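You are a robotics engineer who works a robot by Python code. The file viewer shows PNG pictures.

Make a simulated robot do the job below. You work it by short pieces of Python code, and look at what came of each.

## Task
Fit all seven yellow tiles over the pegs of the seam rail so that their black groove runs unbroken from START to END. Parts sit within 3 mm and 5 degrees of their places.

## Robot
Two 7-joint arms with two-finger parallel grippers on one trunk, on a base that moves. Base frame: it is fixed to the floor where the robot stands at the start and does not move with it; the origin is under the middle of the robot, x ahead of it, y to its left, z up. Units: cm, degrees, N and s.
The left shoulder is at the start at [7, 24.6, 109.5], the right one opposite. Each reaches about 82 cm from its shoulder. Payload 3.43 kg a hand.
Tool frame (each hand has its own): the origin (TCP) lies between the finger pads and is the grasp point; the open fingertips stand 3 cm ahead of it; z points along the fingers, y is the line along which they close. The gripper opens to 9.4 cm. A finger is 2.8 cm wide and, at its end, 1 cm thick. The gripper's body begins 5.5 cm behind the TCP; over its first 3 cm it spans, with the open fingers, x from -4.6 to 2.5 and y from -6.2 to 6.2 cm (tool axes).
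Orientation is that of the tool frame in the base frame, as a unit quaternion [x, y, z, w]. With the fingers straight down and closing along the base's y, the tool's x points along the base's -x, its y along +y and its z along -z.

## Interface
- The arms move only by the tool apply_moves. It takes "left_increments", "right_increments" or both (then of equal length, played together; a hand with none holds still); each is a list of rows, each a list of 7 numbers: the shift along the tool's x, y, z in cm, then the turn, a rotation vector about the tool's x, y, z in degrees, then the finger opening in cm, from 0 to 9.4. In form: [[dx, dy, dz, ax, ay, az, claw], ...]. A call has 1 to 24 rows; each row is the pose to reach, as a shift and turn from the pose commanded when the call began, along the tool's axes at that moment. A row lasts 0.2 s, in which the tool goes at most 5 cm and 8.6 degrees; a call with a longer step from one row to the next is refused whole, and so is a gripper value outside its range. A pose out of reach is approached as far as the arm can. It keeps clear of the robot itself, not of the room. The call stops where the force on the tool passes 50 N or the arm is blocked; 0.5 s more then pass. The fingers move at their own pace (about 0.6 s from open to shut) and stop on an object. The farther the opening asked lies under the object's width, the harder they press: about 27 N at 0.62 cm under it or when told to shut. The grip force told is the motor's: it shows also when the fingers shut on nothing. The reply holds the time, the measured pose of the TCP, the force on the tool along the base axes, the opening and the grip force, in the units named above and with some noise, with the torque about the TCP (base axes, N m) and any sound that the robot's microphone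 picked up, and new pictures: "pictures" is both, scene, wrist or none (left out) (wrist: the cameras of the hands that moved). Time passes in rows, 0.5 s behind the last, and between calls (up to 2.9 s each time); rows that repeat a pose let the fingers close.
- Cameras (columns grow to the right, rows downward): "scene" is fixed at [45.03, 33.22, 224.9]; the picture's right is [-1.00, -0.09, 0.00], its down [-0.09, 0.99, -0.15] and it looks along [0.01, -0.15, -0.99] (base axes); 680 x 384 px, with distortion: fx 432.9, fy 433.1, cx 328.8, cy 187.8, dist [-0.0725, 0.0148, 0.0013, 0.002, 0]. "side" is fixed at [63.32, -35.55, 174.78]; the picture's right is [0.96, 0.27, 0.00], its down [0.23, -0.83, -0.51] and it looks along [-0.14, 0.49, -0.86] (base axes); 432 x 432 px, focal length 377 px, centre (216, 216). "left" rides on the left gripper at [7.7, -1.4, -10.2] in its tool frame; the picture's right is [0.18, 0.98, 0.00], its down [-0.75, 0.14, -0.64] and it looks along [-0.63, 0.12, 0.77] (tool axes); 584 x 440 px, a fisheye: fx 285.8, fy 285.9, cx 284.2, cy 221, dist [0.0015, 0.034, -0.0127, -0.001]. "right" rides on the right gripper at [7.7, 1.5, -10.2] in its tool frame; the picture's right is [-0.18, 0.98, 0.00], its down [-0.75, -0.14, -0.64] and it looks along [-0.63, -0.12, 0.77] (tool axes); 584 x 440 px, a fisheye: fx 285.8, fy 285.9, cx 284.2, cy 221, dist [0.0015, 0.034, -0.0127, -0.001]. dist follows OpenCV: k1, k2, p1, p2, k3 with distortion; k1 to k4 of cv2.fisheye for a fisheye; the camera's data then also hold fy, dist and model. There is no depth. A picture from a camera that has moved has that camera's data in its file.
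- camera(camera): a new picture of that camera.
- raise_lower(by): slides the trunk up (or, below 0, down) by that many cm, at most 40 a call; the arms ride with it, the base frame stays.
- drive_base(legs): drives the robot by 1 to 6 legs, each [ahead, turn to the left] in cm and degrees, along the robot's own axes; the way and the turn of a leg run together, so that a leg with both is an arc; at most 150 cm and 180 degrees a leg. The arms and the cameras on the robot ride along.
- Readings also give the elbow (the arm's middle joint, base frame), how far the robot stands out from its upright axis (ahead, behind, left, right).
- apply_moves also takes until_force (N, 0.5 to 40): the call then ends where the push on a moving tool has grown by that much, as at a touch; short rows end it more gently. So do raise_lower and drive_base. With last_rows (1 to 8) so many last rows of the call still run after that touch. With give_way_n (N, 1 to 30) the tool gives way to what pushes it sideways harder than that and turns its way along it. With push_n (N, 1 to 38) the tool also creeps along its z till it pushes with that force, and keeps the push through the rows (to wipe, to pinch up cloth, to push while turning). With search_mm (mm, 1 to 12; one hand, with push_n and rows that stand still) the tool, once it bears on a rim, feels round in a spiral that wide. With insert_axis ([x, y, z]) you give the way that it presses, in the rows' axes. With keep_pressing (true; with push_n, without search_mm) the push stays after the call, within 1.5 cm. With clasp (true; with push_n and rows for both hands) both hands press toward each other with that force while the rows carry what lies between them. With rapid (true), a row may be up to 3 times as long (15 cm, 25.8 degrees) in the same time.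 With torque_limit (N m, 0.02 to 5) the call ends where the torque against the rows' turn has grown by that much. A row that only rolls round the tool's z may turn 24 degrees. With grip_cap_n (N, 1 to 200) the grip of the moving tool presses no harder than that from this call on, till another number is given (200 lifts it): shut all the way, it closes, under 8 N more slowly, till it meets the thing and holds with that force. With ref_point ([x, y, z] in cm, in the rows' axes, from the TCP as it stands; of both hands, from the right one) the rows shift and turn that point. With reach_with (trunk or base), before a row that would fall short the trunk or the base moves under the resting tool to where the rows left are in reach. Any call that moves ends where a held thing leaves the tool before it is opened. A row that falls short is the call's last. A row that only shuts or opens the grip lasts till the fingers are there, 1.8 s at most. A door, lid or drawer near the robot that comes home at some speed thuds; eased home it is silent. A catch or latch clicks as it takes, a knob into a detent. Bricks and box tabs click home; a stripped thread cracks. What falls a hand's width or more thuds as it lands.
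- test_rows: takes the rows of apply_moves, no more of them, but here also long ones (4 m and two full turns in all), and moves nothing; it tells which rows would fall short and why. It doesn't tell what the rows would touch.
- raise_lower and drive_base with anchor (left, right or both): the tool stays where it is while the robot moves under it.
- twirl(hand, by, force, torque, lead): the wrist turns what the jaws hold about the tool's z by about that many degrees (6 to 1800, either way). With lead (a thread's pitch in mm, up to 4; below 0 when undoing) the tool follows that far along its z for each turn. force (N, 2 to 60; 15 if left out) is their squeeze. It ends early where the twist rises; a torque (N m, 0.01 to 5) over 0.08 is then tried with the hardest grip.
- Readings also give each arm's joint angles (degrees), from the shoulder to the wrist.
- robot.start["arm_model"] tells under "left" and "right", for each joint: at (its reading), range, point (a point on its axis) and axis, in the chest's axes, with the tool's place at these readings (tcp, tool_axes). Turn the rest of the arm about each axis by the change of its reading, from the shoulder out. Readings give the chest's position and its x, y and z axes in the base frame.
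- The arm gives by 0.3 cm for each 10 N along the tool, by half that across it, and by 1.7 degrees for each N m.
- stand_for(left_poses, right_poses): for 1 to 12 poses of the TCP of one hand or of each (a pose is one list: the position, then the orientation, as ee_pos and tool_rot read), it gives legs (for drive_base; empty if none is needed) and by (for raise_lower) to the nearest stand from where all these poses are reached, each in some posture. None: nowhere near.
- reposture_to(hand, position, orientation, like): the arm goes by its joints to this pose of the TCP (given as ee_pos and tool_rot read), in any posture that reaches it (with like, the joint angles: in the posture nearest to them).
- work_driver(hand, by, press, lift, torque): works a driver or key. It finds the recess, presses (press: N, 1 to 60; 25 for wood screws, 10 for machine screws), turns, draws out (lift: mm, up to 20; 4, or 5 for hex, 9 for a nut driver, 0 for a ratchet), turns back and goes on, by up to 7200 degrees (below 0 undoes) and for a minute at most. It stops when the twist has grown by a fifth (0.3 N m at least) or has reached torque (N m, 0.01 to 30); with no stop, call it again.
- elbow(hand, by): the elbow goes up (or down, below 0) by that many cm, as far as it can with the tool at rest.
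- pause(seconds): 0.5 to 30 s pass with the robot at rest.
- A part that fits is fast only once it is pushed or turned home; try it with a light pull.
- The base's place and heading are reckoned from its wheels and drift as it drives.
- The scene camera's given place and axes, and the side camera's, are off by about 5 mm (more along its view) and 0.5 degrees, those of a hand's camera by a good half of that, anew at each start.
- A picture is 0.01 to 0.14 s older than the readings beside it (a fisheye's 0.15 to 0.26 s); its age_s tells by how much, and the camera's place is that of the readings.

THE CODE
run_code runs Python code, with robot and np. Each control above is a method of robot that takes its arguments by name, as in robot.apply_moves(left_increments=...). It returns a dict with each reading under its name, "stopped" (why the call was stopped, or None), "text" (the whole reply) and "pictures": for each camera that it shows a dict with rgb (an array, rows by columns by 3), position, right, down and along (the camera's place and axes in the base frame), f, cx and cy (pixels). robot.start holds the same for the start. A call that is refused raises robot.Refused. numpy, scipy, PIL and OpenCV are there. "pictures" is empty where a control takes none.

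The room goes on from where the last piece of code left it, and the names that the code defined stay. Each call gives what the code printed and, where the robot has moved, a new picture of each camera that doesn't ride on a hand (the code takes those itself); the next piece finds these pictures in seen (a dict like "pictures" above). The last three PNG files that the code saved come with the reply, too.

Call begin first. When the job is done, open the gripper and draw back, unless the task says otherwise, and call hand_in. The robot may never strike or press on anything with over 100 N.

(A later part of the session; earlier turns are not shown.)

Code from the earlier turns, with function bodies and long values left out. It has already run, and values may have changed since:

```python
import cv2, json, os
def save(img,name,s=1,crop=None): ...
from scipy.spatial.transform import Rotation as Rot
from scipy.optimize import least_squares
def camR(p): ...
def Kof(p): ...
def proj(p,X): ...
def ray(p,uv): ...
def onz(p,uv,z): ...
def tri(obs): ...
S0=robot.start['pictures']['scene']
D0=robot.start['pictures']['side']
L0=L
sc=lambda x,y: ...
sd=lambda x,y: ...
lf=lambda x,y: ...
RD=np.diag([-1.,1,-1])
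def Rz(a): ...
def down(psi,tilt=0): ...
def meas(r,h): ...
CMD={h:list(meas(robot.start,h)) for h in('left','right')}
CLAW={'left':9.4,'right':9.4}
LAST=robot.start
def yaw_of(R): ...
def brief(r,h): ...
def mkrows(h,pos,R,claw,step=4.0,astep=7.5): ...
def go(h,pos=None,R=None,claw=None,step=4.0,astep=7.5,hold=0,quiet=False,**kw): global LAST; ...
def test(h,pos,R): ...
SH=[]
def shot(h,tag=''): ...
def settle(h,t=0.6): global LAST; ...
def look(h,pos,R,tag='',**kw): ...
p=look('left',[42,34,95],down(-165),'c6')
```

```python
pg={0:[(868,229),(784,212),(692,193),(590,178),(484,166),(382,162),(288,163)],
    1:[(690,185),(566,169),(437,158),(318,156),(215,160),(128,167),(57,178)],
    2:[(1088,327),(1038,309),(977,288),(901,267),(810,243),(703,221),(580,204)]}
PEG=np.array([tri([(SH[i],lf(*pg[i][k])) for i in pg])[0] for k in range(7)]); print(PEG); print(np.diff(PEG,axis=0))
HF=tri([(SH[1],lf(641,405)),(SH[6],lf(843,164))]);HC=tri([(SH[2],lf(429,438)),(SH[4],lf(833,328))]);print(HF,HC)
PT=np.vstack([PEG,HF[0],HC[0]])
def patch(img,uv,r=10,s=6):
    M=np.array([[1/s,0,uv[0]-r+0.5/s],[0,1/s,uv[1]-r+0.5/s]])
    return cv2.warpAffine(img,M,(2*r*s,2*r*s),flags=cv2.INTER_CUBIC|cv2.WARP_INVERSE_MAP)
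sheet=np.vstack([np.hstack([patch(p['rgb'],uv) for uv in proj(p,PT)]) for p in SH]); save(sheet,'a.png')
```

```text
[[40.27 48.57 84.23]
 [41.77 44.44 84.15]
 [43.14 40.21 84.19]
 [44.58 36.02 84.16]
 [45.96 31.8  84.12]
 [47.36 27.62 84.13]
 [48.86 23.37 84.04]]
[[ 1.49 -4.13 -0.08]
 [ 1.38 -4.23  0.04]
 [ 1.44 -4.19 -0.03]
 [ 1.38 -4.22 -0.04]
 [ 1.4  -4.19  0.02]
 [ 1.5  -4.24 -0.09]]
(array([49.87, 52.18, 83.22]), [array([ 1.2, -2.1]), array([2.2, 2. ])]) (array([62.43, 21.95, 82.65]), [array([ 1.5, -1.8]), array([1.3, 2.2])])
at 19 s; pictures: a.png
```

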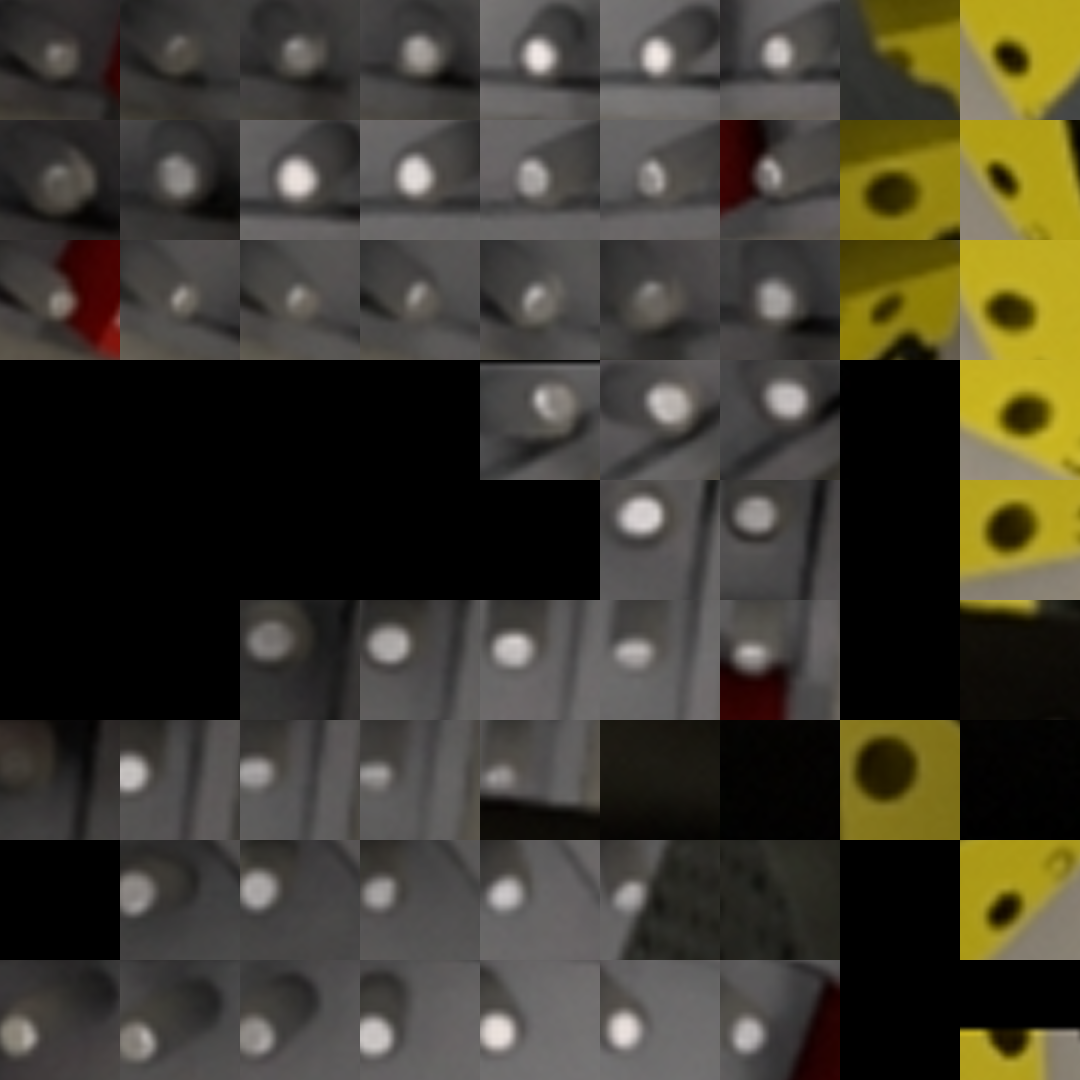

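```python
cells={0:{0:(59,58),1:(178,55),2:(299,55),3:(421,54),4:(539,56),5:(657,56),6:(778,53),8:(1011,57)},
1:{0:(59,181),1:(177,176),2:(296,179),3:(414,176),4:(533,178),5:(651,177),6:(769,175),7:(891,194),8:(1004,179)},
2:{0:(61,302),1:(184,299),2:(302,300),3:(420,299),4:(539,301),5:(653,302),6:(773,301),7:(887,308),8:(1010,312)},
3:{4:(553,401),5:(669,403),6:(787,398),8:(1024,414)},
4:{5:(640,516),6:(755,515),8:(1011,527)},
5:{2:(270,639),3:(389,645),4:(513,650),5:(634,653),6:(751,655)},
6:{0:(20,761),1:(128,773),2:(255,773),3:(375,776),4:(500,776),7:(886,768)},
7:{1:(135,892),2:(258,890),3:(379,892),4:(505,893),8:(1004,910)},
8:{0:(18,1035),1:(137,1043),2:(255,1037),3:(374,1037),4:(497,1031),5:(624,1029),6:(747,1035)}}
OBS=[]
for i,d in cells.items():
    uv0=proj(SH[i],PT)
    for k,(x,y) in d.items(): OBS.append((i,k,uv0[k]+(np.array([x-120*k,y-120*i])+0.5-60)/6))
for p in SH:
    t,R=p['tcp']; print(R.T@(p['position']-t), Rot.from_matrix(R.T@camR(p)).as_rotvec(degrees=True), t-p['cmd'][0], Rot.from_matrix(p['cmd'][1].T@R).as_rotvec(degrees=True))
def corr(p,m,dv=None):
    q=dict(p); R=camR(p); pos=p['position']+R@m[:3]; R=R@Rot.from_rotvec(m[3:6],degrees=True).as_matrix()
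    if dv is not None: pos=pos+dv[:3]; R=Rot.from_rotvec(dv[3:],degrees=True).as_matrix()@R
    q['position']=pos; q['right'],q['down'],q['along']=R.T; return q
def fit(sp,sa):
    n=len(cells)
    def res(x):
        m=x[:6]; P=x[6:33].reshape(-1,3); dv=x[33:].reshape(-1,6)
        cs=[corr(SH[i],m,dv[i]) for i in range(n)]
        r=[(proj(cs[i],P[k])-uv)/0.3 for i,k,uv in OBS]
        return np.concatenate([np.ravel(r),m[:3]/0.3,m[3:]/0.4,dv[:,:3].ravel()/sp,dv[:,3:].ravel()/sa])
    s=least_squares(res,np.concatenate([np.zeros(6),PT.ravel(),np.zeros(6*n)]))
    x=s.x; C=np.linalg.inv(s.jac.T@s.jac)
    print('mount',x[:6],'sd',np.sqrt(np.diag(C))[:6],'rms',0.3*np.sqrt(np.mean(s.fun[:2*len(OBS)]**2))); print(x[6:33].reshape(-1,3)); print(x[33:].reshape(-1,6)); return x
x=fit(1e-3,1e-3); x=fit(0.05,0.1)
```

```text
[  7.79  -1.37 -10.04] [-33.14 -27.62  75.94] [-0.08  0.08  0.24] [-0.36  0.07  0.07]
[  7.81  -1.44 -10.16] [-33.14 -27.59  76.03] [-0.07  0.03  0.02] [-0.24  0.08  0.07]
[  7.74  -1.4  -10.2 ] [-33.32 -27.6   75.87] [-0.03 -0.23 -0.09] [-0.37  0.18  0.07]
[  7.92  -1.41 -10.09] [-33.24 -27.74  75.94] [ 0.15 -0.19  0.07] [-0.13  0.39 -0.09]
[ 7.77 -1.46 -9.99] [-33.21 -27.6   75.97] [ 0.02 -0.14  0.04] [-0.09  0.07 -0.11]
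[  7.8   -1.5  -10.09] [-33.14 -27.57  75.93] [-0.05 -0.05 -0.14] [-0.09  0.07 -0.11]
[  7.67  -1.64 -10.17] [-33.   -27.58  75.97] [-0.25  0.05  0.06] [-0.09  0.07 -0.11]
[  7.61  -1.49 -10.14] [-33.12 -27.52  75.9 ] [-0.05  0.11  0.04] [-0.26 -0.02  0.16]
[  7.54  -1.43 -10.18] [-33.25 -27.68  75.68] [ 0.03 -0.01  0.04] [-0.13  0.1   0.18]
mount [ 0.19 -0.12  0.02 -0.19  0.37 -0.22] sd [0.02 0.19 0.23 0.08 0.04 0.03] rms 0.7263438783629144
[[40.04 48.73 84.36]
 [41.5  44.56 84.33]
 [42.93 40.39 84.3 ]
 [44.36 36.21 84.26]
 [45.78 32.05 84.27]
 [47.23 27.86 84.24]
 [48.67 23.66 84.2 ]
 [49.84 52.4  83.25]
 [62.12 22.31 83.02]]
[[ 0.  0.  0.  0. -0.  0.]
 [-0. -0. -0. -0.  0. -0.]
 [ 0.  0.  0.  0.  0.  0.]
 [ 0. -0. -0. -0. -0. -0.]
 [-0. -0.  0. -0.  0. -0.]
 [-0. -0. -0.  0.  0. -0.]
 [ 0.  0. -0.  0. -0.  0.]
 [-0. -0.  0. -0.  0. -0.]
 [ 0.  0. -0.  0. -0.  0.]]
mount [ 0.21 -0.02 -0.   -0.06  0.32 -0.22] sd [0.03 0.2  0.23 0.13 0.1  0.11] rms 0.14767995106953163
[[40.11 48.75 84.41]
 [41.54 44.55 84.43]
 [42.96 40.38 84.41]
 [44.39 36.21 84.38]
 [45.81 32.03 84.34]
 [47.24 27.84 84.33]
 [48.67 23.65 84.32]
 [49.94 52.45 83.25]
 [62.07 22.28 83.14]]
[[ 0.   -0.02  0.09  0.01 -0.04 -0.05]
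 [-0.04 -0.03  0.03 -0.06  0.02  0.01]
 [ 0.    0.11 -0.08  0.1   0.07 -0.16]
 [ 0.01 -0.07 -0.01 -0.11 -0.02 -0.02]
 [-0.02 -0.01  0.03 -0.03  0.   -0.07]
 [-0.03  0.01 -0.   -0.02  0.03  0.06]
 [ 0.06  0.03 -0.01  0.06 -0.09  0.19]
 [-0.02 -0.04 -0.01 -0.01  0.07  0.09]
 [ 0.04  0.02 -0.05 -0.01 -0.09 -0.03]]
at 19 s; pictures: none, as the robot has not moved
```

```python
def rel(p):
    t,R=p['tcp']; print(LAST['t'],t,'|',R.T@(p['position']-t), Rot.from_matrix(R.T@camR(p)).as_rotvec(degrees=True), t-p['cmd'][0], Rot.from_matrix(p['cmd'][1].T@R).as_rotvec(degrees=True))
for i in range(3):
    settle('left',1); rel(shot('left','rep'))
go('left',[44,30,94],down(-120)); rel(shot('left','rep'))
for i in range(4):
    settle('left',0.6); rel(shot('left','rep'))
print(robot.camera(camera='left').keys())
```

```text
19.6 [42.03 34.   95.04] | [  7.54  -1.41 -10.18] [-33.22 -27.71  75.78] [0.03 0.   0.04] [-0.13  0.1   0.05]
20.6 [42.03 34.   95.04] | [  7.54  -1.41 -10.18] [-33.23 -27.71  75.78] [0.03 0.   0.04] [-0.13  0.1   0.05]
21.6 [42.03 34.   95.04] | [  7.54  -1.41 -10.18] [-33.22 -27.71  75.79] [0.03 0.   0.04] [-0.13  0.1   0.05]
left t 23.4 pos [43.93 29.99 94.03] yaw -120.1 z-axis [-0.  0. -1.] F [0.5, 1.1, 0.0] T [0.02, 0.02, 0.0] w 9.39 g 0.1 stop None
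23.4 [43.93 29.99 94.03] | [  7.78  -1.57 -10.18] [-33.34 -27.52  75.94] [-0.07 -0.01  0.03] [0.26 0.02 0.1 ]
24.0 [43.92 29.98 94.04] | [  7.77  -1.55 -10.19] [-33.21 -27.54  75.94] [-0.08 -0.02  0.04] [ 0.16 -0.04  0.16]
24.6 [43.92 29.98 94.04] | [  7.77  -1.54 -10.19] [-33.21 -27.55  75.95] [-0.08 -0.02  0.04] [ 0.16 -0.04  0.16]
25.2 [43.92 29.98 94.04] | [  7.77  -1.54 -10.19] [-33.2  -27.55  75.95] [-0.08 -0.02  0.04] [ 0.16 -0.04  0.16]
25.8 [43.92 29.98 94.04] | [  7.77  -1.54 -10.19] [-33.2  -27.55  75.95] [-0.08 -0.02  0.04] [ 0.16 -0.04  0.16]
dict_keys(['stopped', 'text', 'taken', 'pictures'])
at 26 s; pictures: scene, side
```

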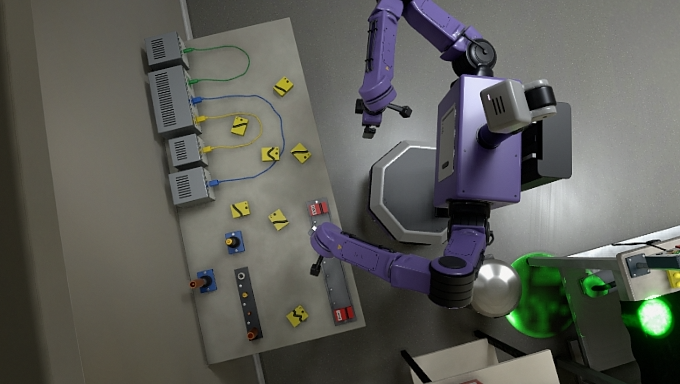

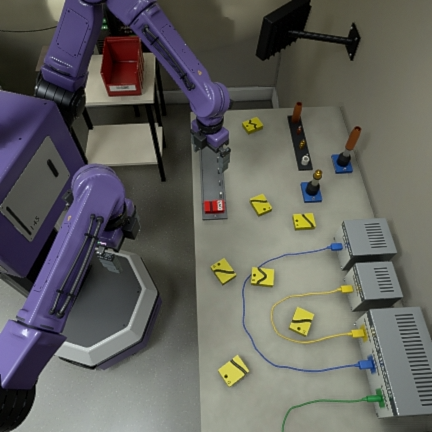

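```python
MP=np.array([7.7,-1.4,-10.2]); MR=Rot.from_rotvec([-33.2,-27.6,75.9],degrees=True).as_matrix()
def fromtcp(p):
    q=dict(p); t,R=p['tcp']; q['position']=t+R@MP; q['right'],q['down'],q['along']=(R@MR).T; return q
SHb=SH; SH=[fromtcp(p) for p in SHb]
x2=fit(1e-3,1e-3); x2=fit(0.05,0.1)
SH=SHb
for p in SH[:9]:
    q=fromtcp(p); print(p['tcp'][0],yaw_of(p['tcp'][1]).round(),p['position']-q['position'],Rot.from_matrix(camR(p)@camR(q).T).as_rotvec(degrees=True))
for k in ['left','right']:
    p=robot.start['pictures'][k]; t,R=meas(robot.start,k); print(R.T@(p['position']-t),Rot.from_matrix(R.T@camR(p)).as_rotvec(degrees=True))
```

```text
mount [ 0.2  -0.1  -0.03 -0.18  0.11  0.01] sd [0.02 0.19 0.23 0.08 0.04 0.03] rms 0.7529160625828164
[[40.26 48.82 84.31]
 [41.68 44.62 84.32]
 [43.08 40.4  84.3 ]
 [44.49 36.19 84.28]
 [45.9  32.02 84.32]
 [47.33 27.81 84.3 ]
 [48.75 23.59 84.27]
 [50.12 52.45 83.21]
 [62.24 22.16 83.08]]
[[ 0. -0.  0. -0. -0. -0.]
 [-0. -0.  0. -0.  0. -0.]
 [ 0.  0.  0.  0. -0. -0.]
 [-0. -0. -0. -0.  0. -0.]
 [-0. -0. -0. -0.  0. -0.]
 [-0.  0. -0.  0.  0.  0.]
 [ 0.  0. -0.  0. -0.  0.]
 [ 0. -0.  0. -0. -0.  0.]
 [-0. -0.  0. -0.  0.  0.]]
mount [ 0.22 -0.06 -0.04 -0.15  0.1  -0.06] sd [0.03 0.2  0.23 0.13 0.1  0.11] rms 0.14314263823595277
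[[40.28 48.81 84.36]
 [41.7  44.59 84.39]
 [43.11 40.39 84.39]
 [44.52 36.19 84.39]
 [45.92 32.   84.36]
 [47.34 27.8  84.37]
 [48.75 23.59 84.37]
 [50.17 52.49 83.21]
 [62.18 22.17 83.22]]
[[ 0.01 -0.02  0.02 -0.01 -0.03 -0.06]
 [-0.01 -0.04  0.05 -0.1   0.   -0.07]
 [ 0.03  0.1  -0.02  0.13 -0.02 -0.12]
 [-0.04 -0.07 -0.01 -0.11  0.01 -0.01]
 [ 0.   -0.02 -0.01 -0.03  0.   -0.08]
 [-0.01  0.06 -0.03  0.07  0.01  0.05]
 [-0.    0.04  0.    0.07 -0.02  0.12]
 [ 0.02 -0.04  0.   -0.03  0.01  0.1 ]
 [-0.   -0.01 -0.01 -0.06 -0.01  0.06]]
[46.92 36.08 98.24] 15.0 [-0.1   0.   -0.16] [-0.04  0.02 -0.05]
[44.93 46.03 94.02] 15.0 [-0.1  -0.07 -0.04] [-0.02  0.06 -0.12]
[50.97 23.77 93.91] 15.0 [-0.04 -0.01  0.  ] [ 0.09 -0.05  0.03]
[52.15 19.81 94.07] -30.0 [-0.2   0.1  -0.11] [-0.09 -0.09 -0.08]
[50.02 19.86 94.04] -75.0 [-0.08  0.05 -0.21] [ 0.01 -0.03 -0.06]
[45.95 33.95 92.86] -75.0 [-0.12  0.07 -0.11] [ 0.06  0.04 -0.02]
[42.75 44.05 93.06] -75.0 [-0.23 -0.09 -0.03] [ 0.1   0.14 -0.07]
[42.95 36.11 95.04] -120.0 [-0.12 -0.04 -0.06] [ 0.1  -0.03  0.02]
[42.03 33.99 95.04] -165.0 [-0.16 -0.01 -0.02] [0.04 0.13 0.18]
[  7.84  -1.61 -10.22] [-33.23 -27.35  75.97]
[  7.72   1.63 -10.16] [-28.96 -35.01  96.04]
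at 26 s; pictures: none, as the robot has not moved
```

```python
MOUNT={'left':x2[:6].copy()}
def cam(p): return corr(fromtcp(p),MOUNT['left'])
PEG=x2[6:33].reshape(-1,3)[:7].copy()
def ortho(c,ctr,z,ang=0,w=10,h=10,s=40):
    # image up = direction ang (deg), image right = ang-90
    a=np.radians(ang); up=np.array([np.cos(a),np.sin(a),0]); rt=np.array([np.sin(a),-np.cos(a),0])
    J,I=np.meshgrid((np.arange(int(w*s))+.5)/s-w/2,(np.arange(int(h*s))+.5)/s-h/2)
    X=np.array([ctr[0],ctr[1],z])+J[...,None]*rt-I[...,None]*up
    uv=proj(c,X).astype(np.float32)
    return cv2.remap(c['rgb'],uv[...,0],uv[...,1],cv2.INTER_CUBIC)
def grid(im,s=40,col=(0,255,255)):
    im=im.copy(); H,W=im.shape[:2]
    for i in np.arange(-30,31):
        for j in np.arange(-30,31):
            x=int(round(W/2+i*s-.5));y=int(round(H/2+j*s-.5))
            if 0<=x<W and 0<=y<H: cv2.circle(im,(x,y),2 if (i or j) else 4,col,-1)
    return im
ims=[ortho(cam(SH[i]),PEG[3],83.6,18.6,40,12,35) for i in (0,8)]
save(np.vstack([grid(i,35) for i in ims]),'a.png')
ims=[grid(ortho(cam(SH[6]),(51.3,53.4),83.21)),grid(ortho(cam(SH[4]),(61.3,23.4),83.21)),grid(ortho(cam(SH[2]),(55.5,1),83.21)),
     grid(ortho(cam(SH[2]),(65.5,2),83.21)),grid(ortho(cam(SH[4]),(74,21),83.21)),grid(ortho(cam(SH[2]),(61.3,23.4),83.21))]
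save(np.vstack([np.hstack(ims[:3]),np.hstack(ims[3:])]),'b.png')
print('table corner',tri([(cam(SH[0]),lf(1026,125)),(cam(SH[1]),lf(936,44)),(cam(SH[8]),lf(116,302))]))
print('END top corner',tri([(cam(SH[2]),lf(418,209)),(cam(SH[4]),lf(574,297)),(cam(SH[8]),lf(965,242))]))
print('END top corner',tri([(cam(SH[2]),lf(516,214)),(cam(SH[4]),lf(585,213)),(cam(SH[8]),lf(909,222))]))
print('plate corner',tri([(cam(SH[2]),lf(392,209)),(cam(SH[4]),lf(587,314)),(cam(SH[8]),lf(972,224))]))
```

```text
table corner (array([29.43, 55.65, 81.16]), [array([0. , 0.4]), array([ 0.2, -0.4]), array([ 0.2, -0.1])])
END top corner (array([51.31, 18.3 , 83.71]), [array([ 1.4, -0.9]), array([-0.3,  0.9]), array([ 0.6, -0.6])])
END top corner (array([50.16, 21.66, 83.83]), [array([0.1, 0.2]), array([0.3, 0.8]), array([-0.7,  0.2])])
plate corner (array([52.44, 17.08, 81.94]), [array([ 0.9, -0. ]), array([-1.5,  0.1]), array([ 0.8, -1. ])])
at 26 s; pictures: a.png, b.png
```

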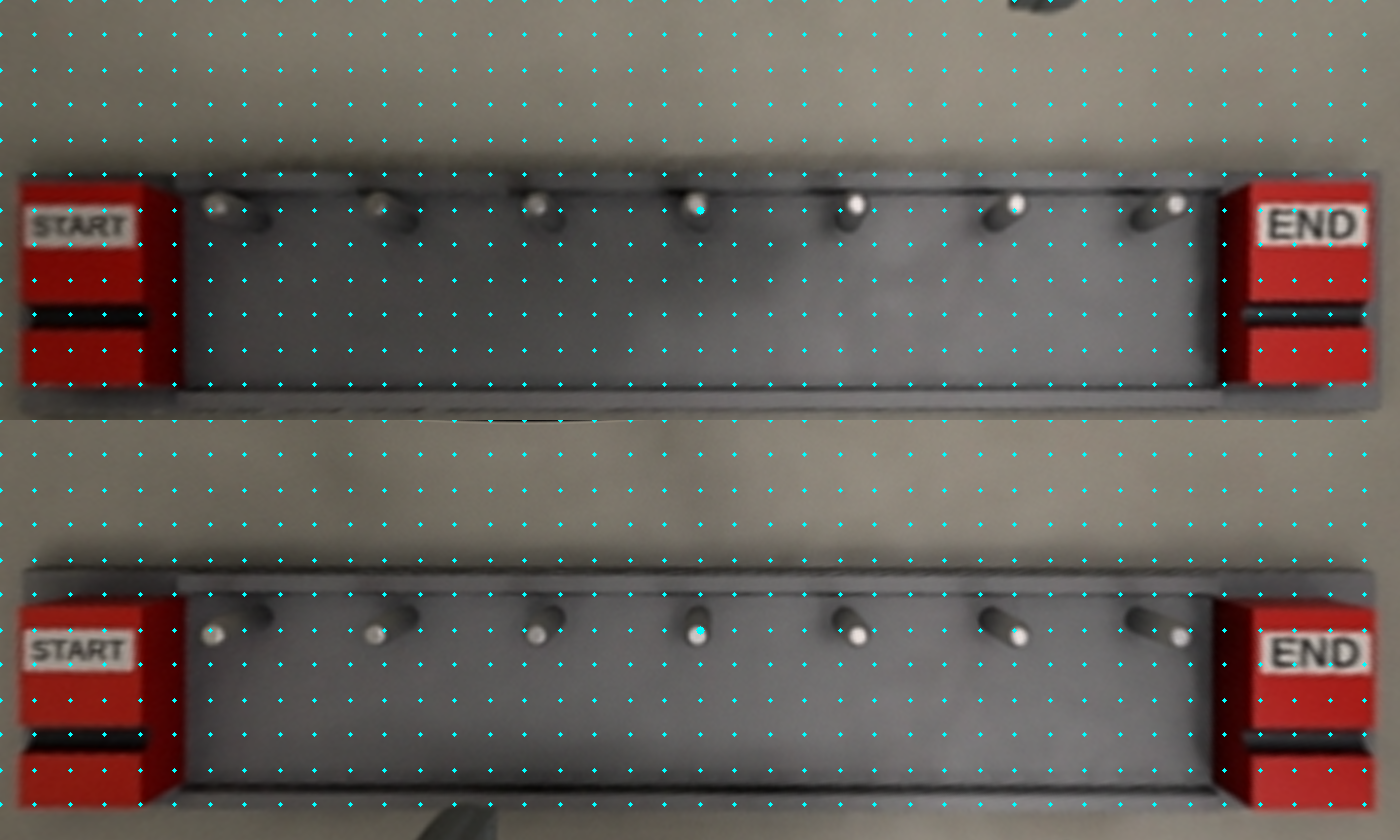

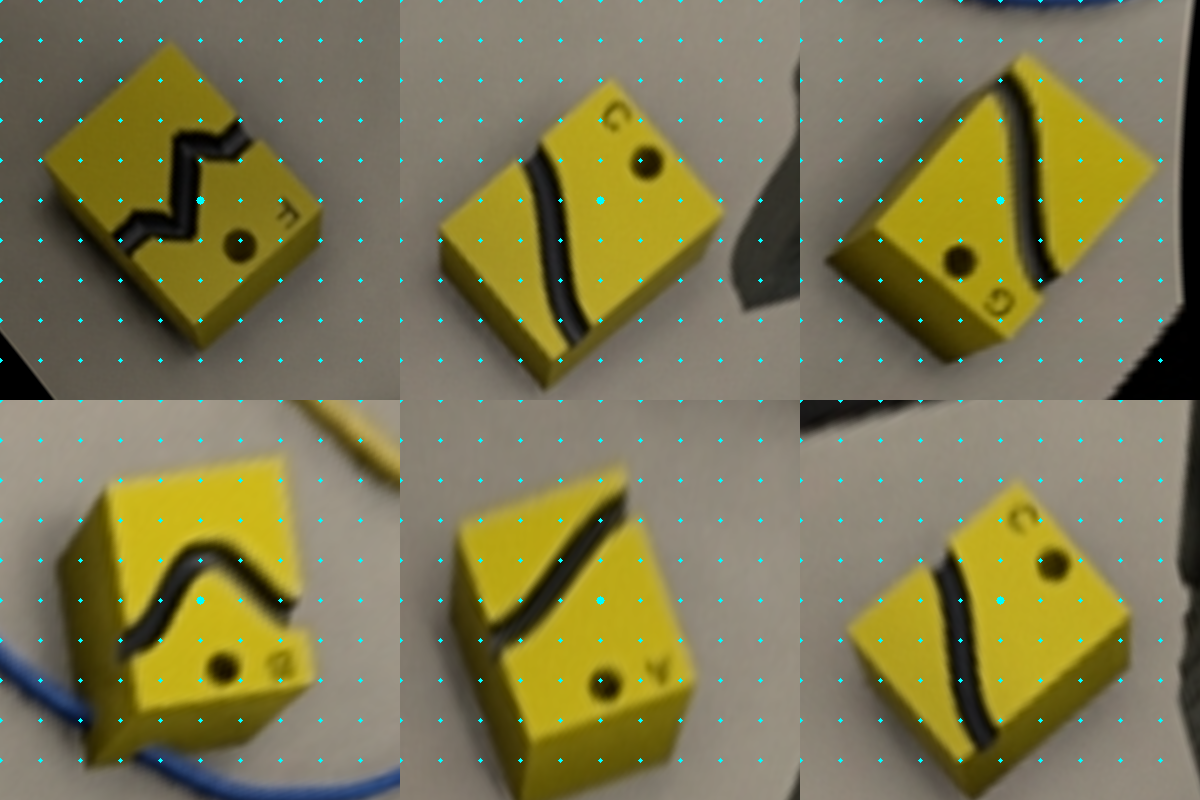

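```python
def pose(p,psi): return [float(v) for v in p]+[float(v) for v in Rot.from_matrix(down(psi)).as_quat()]
print(robot.stand_for(left_poses=[pose([74,21,85],-70),pose([65.5,2,85],-80)],right_poses=[pose([77.5,-7,85],-11),pose([64.3,-22,85],-40)])['text'])
print(robot.stand_for(left_poses=[pose([74,21,85],-70),pose([65.5,2,85],-80),pose([77.5,-7,85],-11),pose([64.3,-22,85],-40),pose([38.3,48.1,85],-71),pose([46.8,22.9,85],-71),pose([51.7,53.8,85],-47)])['text'])
go('left',[42,26,103],down(-60))
print(LAST['text'])
p=shot('right'); save(p['rgb'],'a.png',2)
```

```text
legs: [[0.0, 18.4], [23.72, 0.0], [0.0, -18.4]]
by: 0.0
legs: [[0.0, -33.7], [27.04, 0.0], [0.0, 33.7]]
by: 10.0
left t 28.0 pos [ 41.85  25.9  103.  ] yaw -59.9 z-axis [ 0.  0. -1.] F [-1.5, 0.0, 0.5] T [0.02, -0.02, -0.01] w 9.39 g 0.0 stop None
t: 28.0
left_ee_pos: [41.85, 25.9, 103.0]
left_tool_rot: [0.499, 0.866, 0.002, -0.001]
left_contact_force: [-1.5, 0.0, 0.5]
left_wrist_torque: [0.02, -0.02, -0.01]
left_width: 9.39
left_finger_force: 0.0
left_joint angles: [169.9, 36.6, 17.2, 118.6, -18.5, -80.6, -4.7]
left_elbow: [13.83, 41.22, 132.38]
right_ee_pos: [35.22, -6.62, 104.41]
right_tool_rot: [0.0, 1.0, 0.0, 0.0]
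right_contact_force: [0.4, -0.4, -0.6]
right_wrist_torque: [0.05, 0.0, -0.01]
right_width: 9.39
right_finger_force: 0.1
right_joint angles: [103.6, 35.5, 102.1, 120.5, 65.5, 126.3, -136.5]
right_elbow: [31.61, -38.96, 115.97]
left joints allow a turn about the tool's z of: [200.0, -170.0]
trunk travel left (down, up): [-67.5, 16.5]
robot x, y, heading: [0.3, 0.17, 0.1]
stands out: [48.1, 27.2, 48.9, 45.8]
chest position: [-0.02, 0.08, 109.47]
chest axes: [[1.0, 0.0, -0.0001], [0.0, 1.0, -0.0001], [0.0001, 0.0001, 1.0]]
at 28 s; pictures: scene, side, a.png
```

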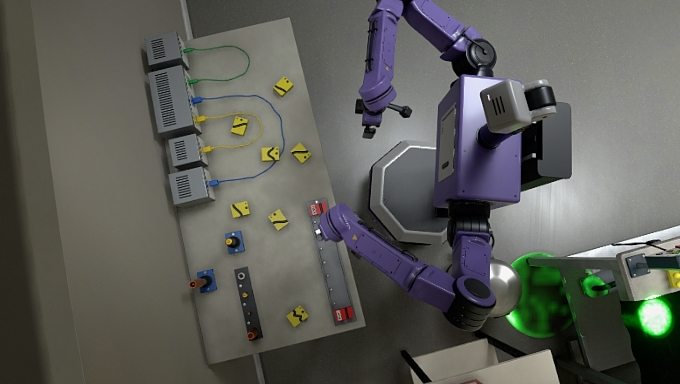

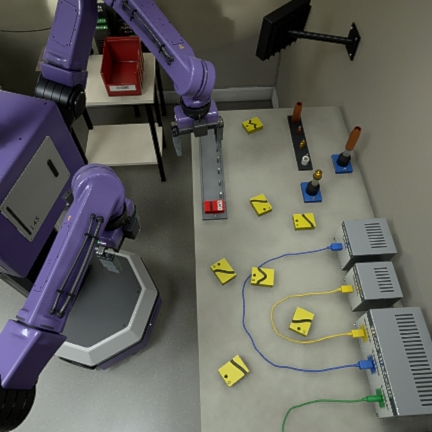

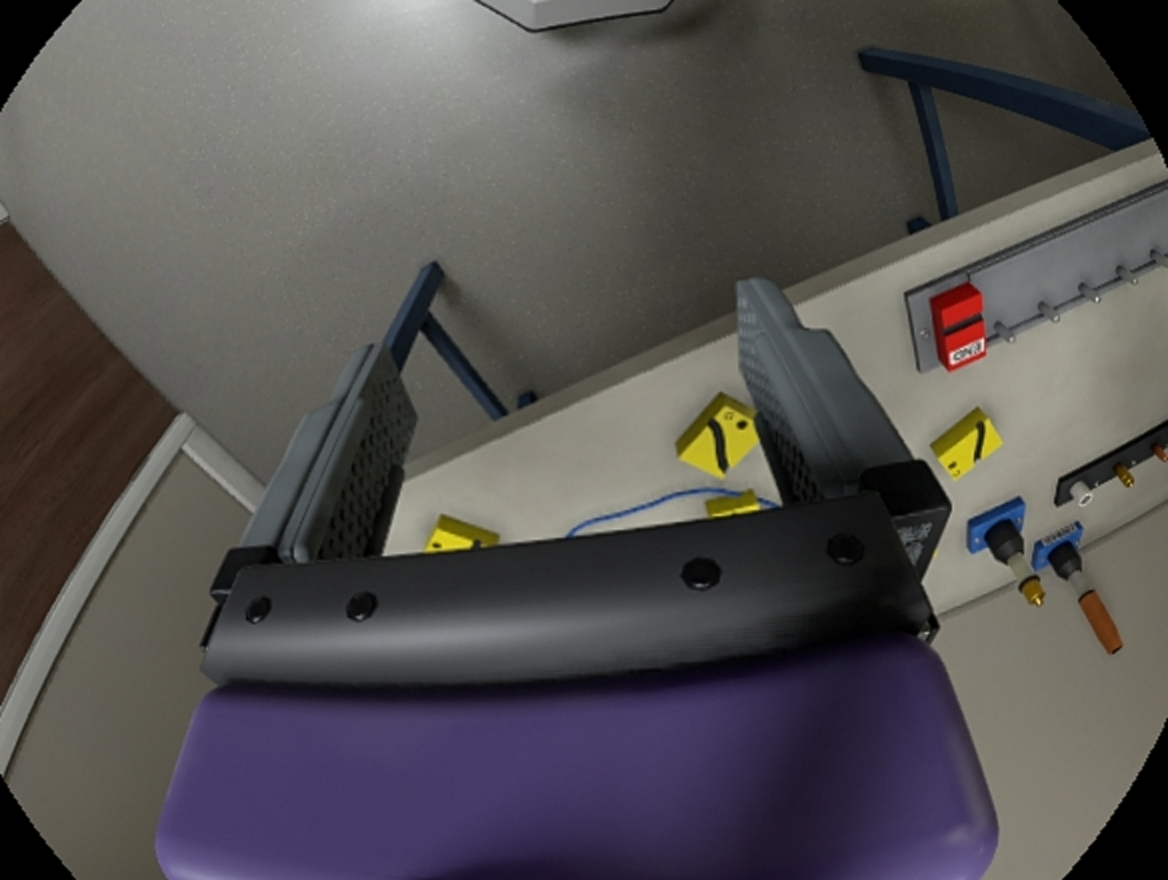

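```python
def resync():
    for h in('left','right'): CMD[h]=list(meas(LAST,h))
print(test('right',[24,-36,104],down(0)))
go('right',[24,-36,104],down(0))
LAST=robot.raise_lower(by=6); print(LAST['stopped']); resync()
LAST=robot.drive_base(legs=[[8,0],[0,-46],[20,0],[0,56]]); print(LAST['text']); resync()
```

```text
right hand would fall short: row 1 (row 1: joint 4 at its end (1 is at the shoulder); short by 11.9 cm and 0.0 degrees; the last pose is in reach with the trunk moved by -5.0 cm; with reach_with the robot looks for a place from which the rows are in reach)
!! t: 29.8
left_ee_pos: [41.85, 25.93, 103.01]
left_tool_rot: [0.499, 0.866, 0.002, -0.001]
left_contact_force: [0.1, -0.1, 0.2]
left_wrist_torque: [-0.01, -0.01, -0.04]
left_width: 9.39
left_finger_force: 0.1
left_joint angles: [170.0, 36.6, 17.1, 118.6, -18.4, -80.6, -4.8]
left_elbow: [14.0, 41.36, 132.15]
right_ee_pos: [28.02, -25.7, 104.42]
right_tool_rot: [0.0, 1.0, 0.0, -0.001]
right_contact_force: [-0.4, -0.4, -0.2]
right_wrist_torque: [0.03, 0.03, 0.0]
right_width: 9.39
right_finger_force: 0.1
right_joint angles: [112.1, 83.9, 101.4, 143.8, 68.0, 136.6, -166.8]
right_elbow: [11.99, -53.16, 112.45]
right hand out of reach, approached as far as the arm can: row 6 (row 6: joint 4 at its end (1 is at the shoulder); short by 3.0 cm and 0.0 degrees)
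right joints allow a turn about the tool's z of: [340.0, 0.0]
trunk travel left (down, up): [-67.5, 16.5]
robot x, y, heading: [0.3, 0.17, 0.1]
stands out: [48.1, 27.2, 48.9, 59.7]
chest position: [-0.02, 0.08, 109.47]
chest axes: [[1.0, 0.0001, -0.0002], [-0.0001, 1.0, -0.0001], [0.0002, 0.0001, 1.0]]
right t 29.8 pos [ 28.02 -25.7  104.42] yaw -0.0 z-axis [-0.  0. -1.] F [-0.4, -0.4, -0.2] T [0.03, 0.03, 0.0] w 9.39 g 0.1 stop None
None
t: 38.2
left_ee_pos: [57.92, 18.79, 108.93]
left_tool_rot: [0.419, 0.908, 0.001, -0.001]
left_contact_force: [0.1, 0.2, 0.2]
left_wrist_torque: [-0.04, 0.0, -0.01]
left_width: 9.39
left_finger_force: 0.1
left_joint angles: [169.4, 37.9, 18.0, 118.7, -19.4, -81.5, -3.5]
left_elbow: [27.63, 29.35, 138.05]
right_ee_pos: [53.66, -34.57, 110.36]
right_tool_rot: [-0.09, 0.996, -0.001, -0.002]
right_contact_force: [0.5, -0.1, 0.1]
right_wrist_torque: [0.0, 0.01, 0.01]
right_width: 9.39
right_finger_force: 0.0
right_joint angles: [109.6, 83.7, 103.9, 143.9, 67.6, 137.0, -166.8]
right_elbow: [42.95, -64.15, 118.07]
trunk travel left (down, up): [-73.5, 10.5]
robot x, y, heading: [20.95, -14.38, 10.4]
stands out: [48.1, 27.2, 49.4, 59.7]
chest position: [21.27, -14.48, 115.53]
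chest axes: [[0.9837, 0.1796, -0.0001], [-0.1796, 0.9837, 0.0005], [0.0002, -0.0005, 1.0]]
at 38 s; pictures: scene, side
```

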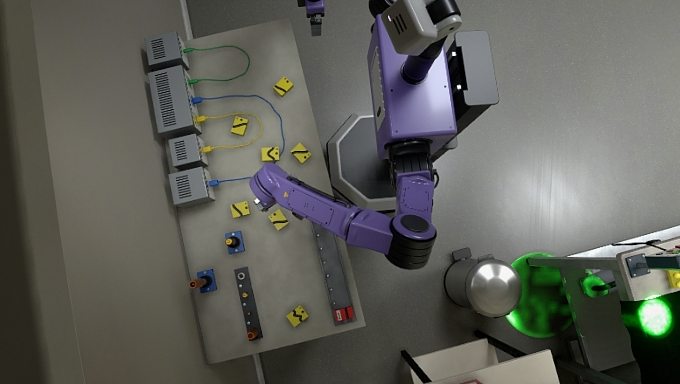

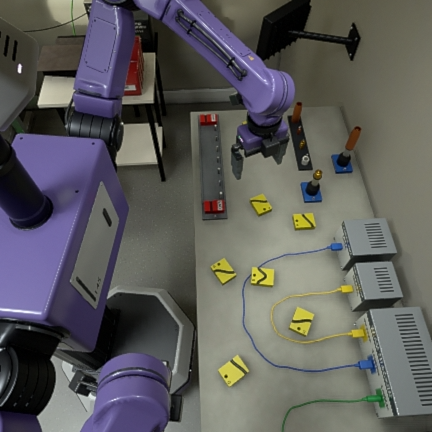

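```python
t=test('right',[54,-62,108],down(10)); print(t)
if t.startswith('every'): go('right',[54,-62,108],down(10))
def testseq(h,wps):
    p0,R0=CMD[h]; rows=[]
    for pos,R in wps:
        rows.append([float(x) for x in list(R0.T@(np.array(pos,float)-p0))+list(Rot.from_matrix(R0.T@R).as_rotvec(degrees=True))+[CLAW[h]]])
    return robot.test_rows(**{h+'_increments':rows})['text']
for n,pos,psis in [('A',(74,21),(-70,)),('B',(65.5,2),(-80,)),('E',(77.5,-7),(-11,-191)),('D',(64.3,-22),(-40,-220)),('G',(55.5,1),(49,-130)),('C',(60.8,23.8),(-139,)),('F',(51.7,53.8),(-47,-227)),('s1',(38.3,48.1),(-71,)),('s4',(42.5,35.5),(-71,)),('s7',(46.8,22.9),(-71,))]:
    for ps in psis: print(n,ps,testseq('left',[(list(pos)+[94],down(ps)),(list(pos)+[85],down(ps))]))
```

```text
right hand would fall short: row 1 (row 1: joint 4, 7 at its end (1 is at the shoulder); short by 26.3 cm and 0.0 degrees; another posture of the arm reaches the last pose; with reach_with the robot looks for a place from which the rows are in reach)
A -70 every row is in reach
B -80 every row is in reach
E -11 every row is in reach
E -191 every row is in reach
D -40 every row is in reach
D -220 every row is in reach
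G 49 every row is in reach
G -130 every row is in reach
C -139 every row is in reach
F -47 every row is in reach
F -227 left hand would fall short: row 1, 2 (row 1: joint 1, 7 at its end (1 is at the shoulder); short by 5.2 cm and 24.0 degrees; another posture of the arm reaches the last pose; with reach_with the robot looks for a place from which the rows are in reach)
s1 -71 every row is in reach
s4 -71 every row is in reach
s7 -71 every row is in reach
at 38 s; pictures: scene, side
```

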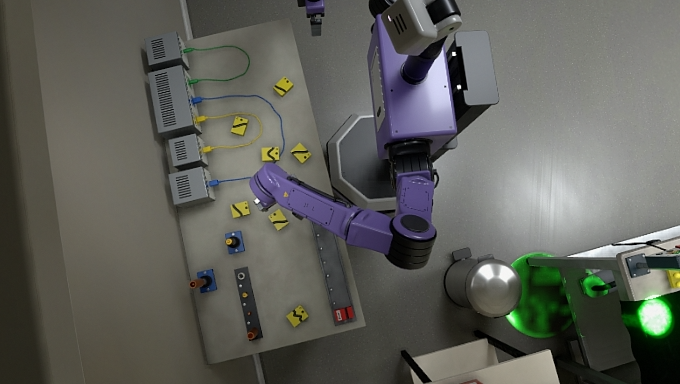

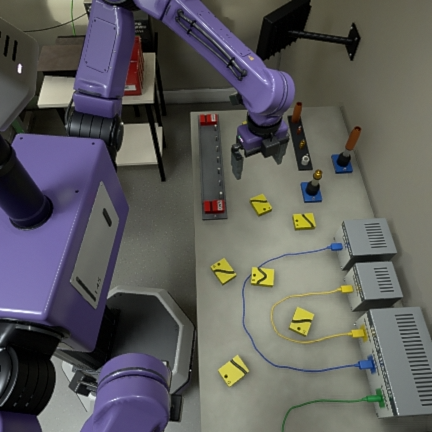

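```python
t=testseq('right',[([58,-38,110],down(-30)),([56,-62,110],down(-70))]); print(t)
if t.startswith('every'):
    go('right',[58,-38,110],down(-30)); go('right',[56,-62,110],down(-70))
    N1=len(SH)
    look('left',[66,0,97],down(-60),'B0'); 
    look('left',[68,-1,93],down(-20),'B1'); save(SH[-1]['rgb'],'a.png',2)
    look('left',[74,-8,94],down(-20),'E1'); save(SH[-1]['rgb'],'b.png',2)
    look('left',[66,-23,93],down(-40),'D1'); save(SH[-1]['rgb'],'c.png',2)
```

```text
every row is in reach
right t 39.9 pos [ 57.89 -37.88 110.12] yaw -30.0 z-axis [-0.  0. -1.] F [0.0, 0.1, -0.5] T [-0.02, -0.02, 0.01] w 9.39 g 0.0 stop None
right t 42.0 pos [ 55.97 -61.92 110.13] yaw -70.0 z-axis [ 0. -0. -1.] F [0.0, -1.1, 0.8] T [0.01, 0.01, -0.01] w 9.39 g 0.1 stop None
left t 44.4 pos [66.01 -0.01 96.92] yaw -60.1 z-axis [ 0. -0. -1.] F [0.4, -1.0, -0.9] T [0.02, -0.02, -0.01] w 9.39 g 0.2 stop None
left t 46.7 pos [67.97 -1.09 93.03] yaw -20.3 z-axis [-0. -0. -1.] F [0.7, -0.2, 0.3] T [0.02, 0.0, -0.03] w 9.39 g 0.1 stop None
left t 48.7 pos [74.02 -8.22 94.03] yaw -20.3 z-axis [-0. -0. -1.] F [0.3, 0.8, 0.3] T [-0.02, -0.02, 0.01] w 9.39 g 0.0 stop None
left t 50.9 pos [ 66.04 -23.19  93.1 ] yaw -40.2 z-axis [-0. -0. -1.] F [0.5, -0.3, -0.2] T [0.0, 0.02, 0.04] w 9.39 g 0.1 stop None
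at 51 s; pictures: scene, side, a.png, b.png, c.png
```

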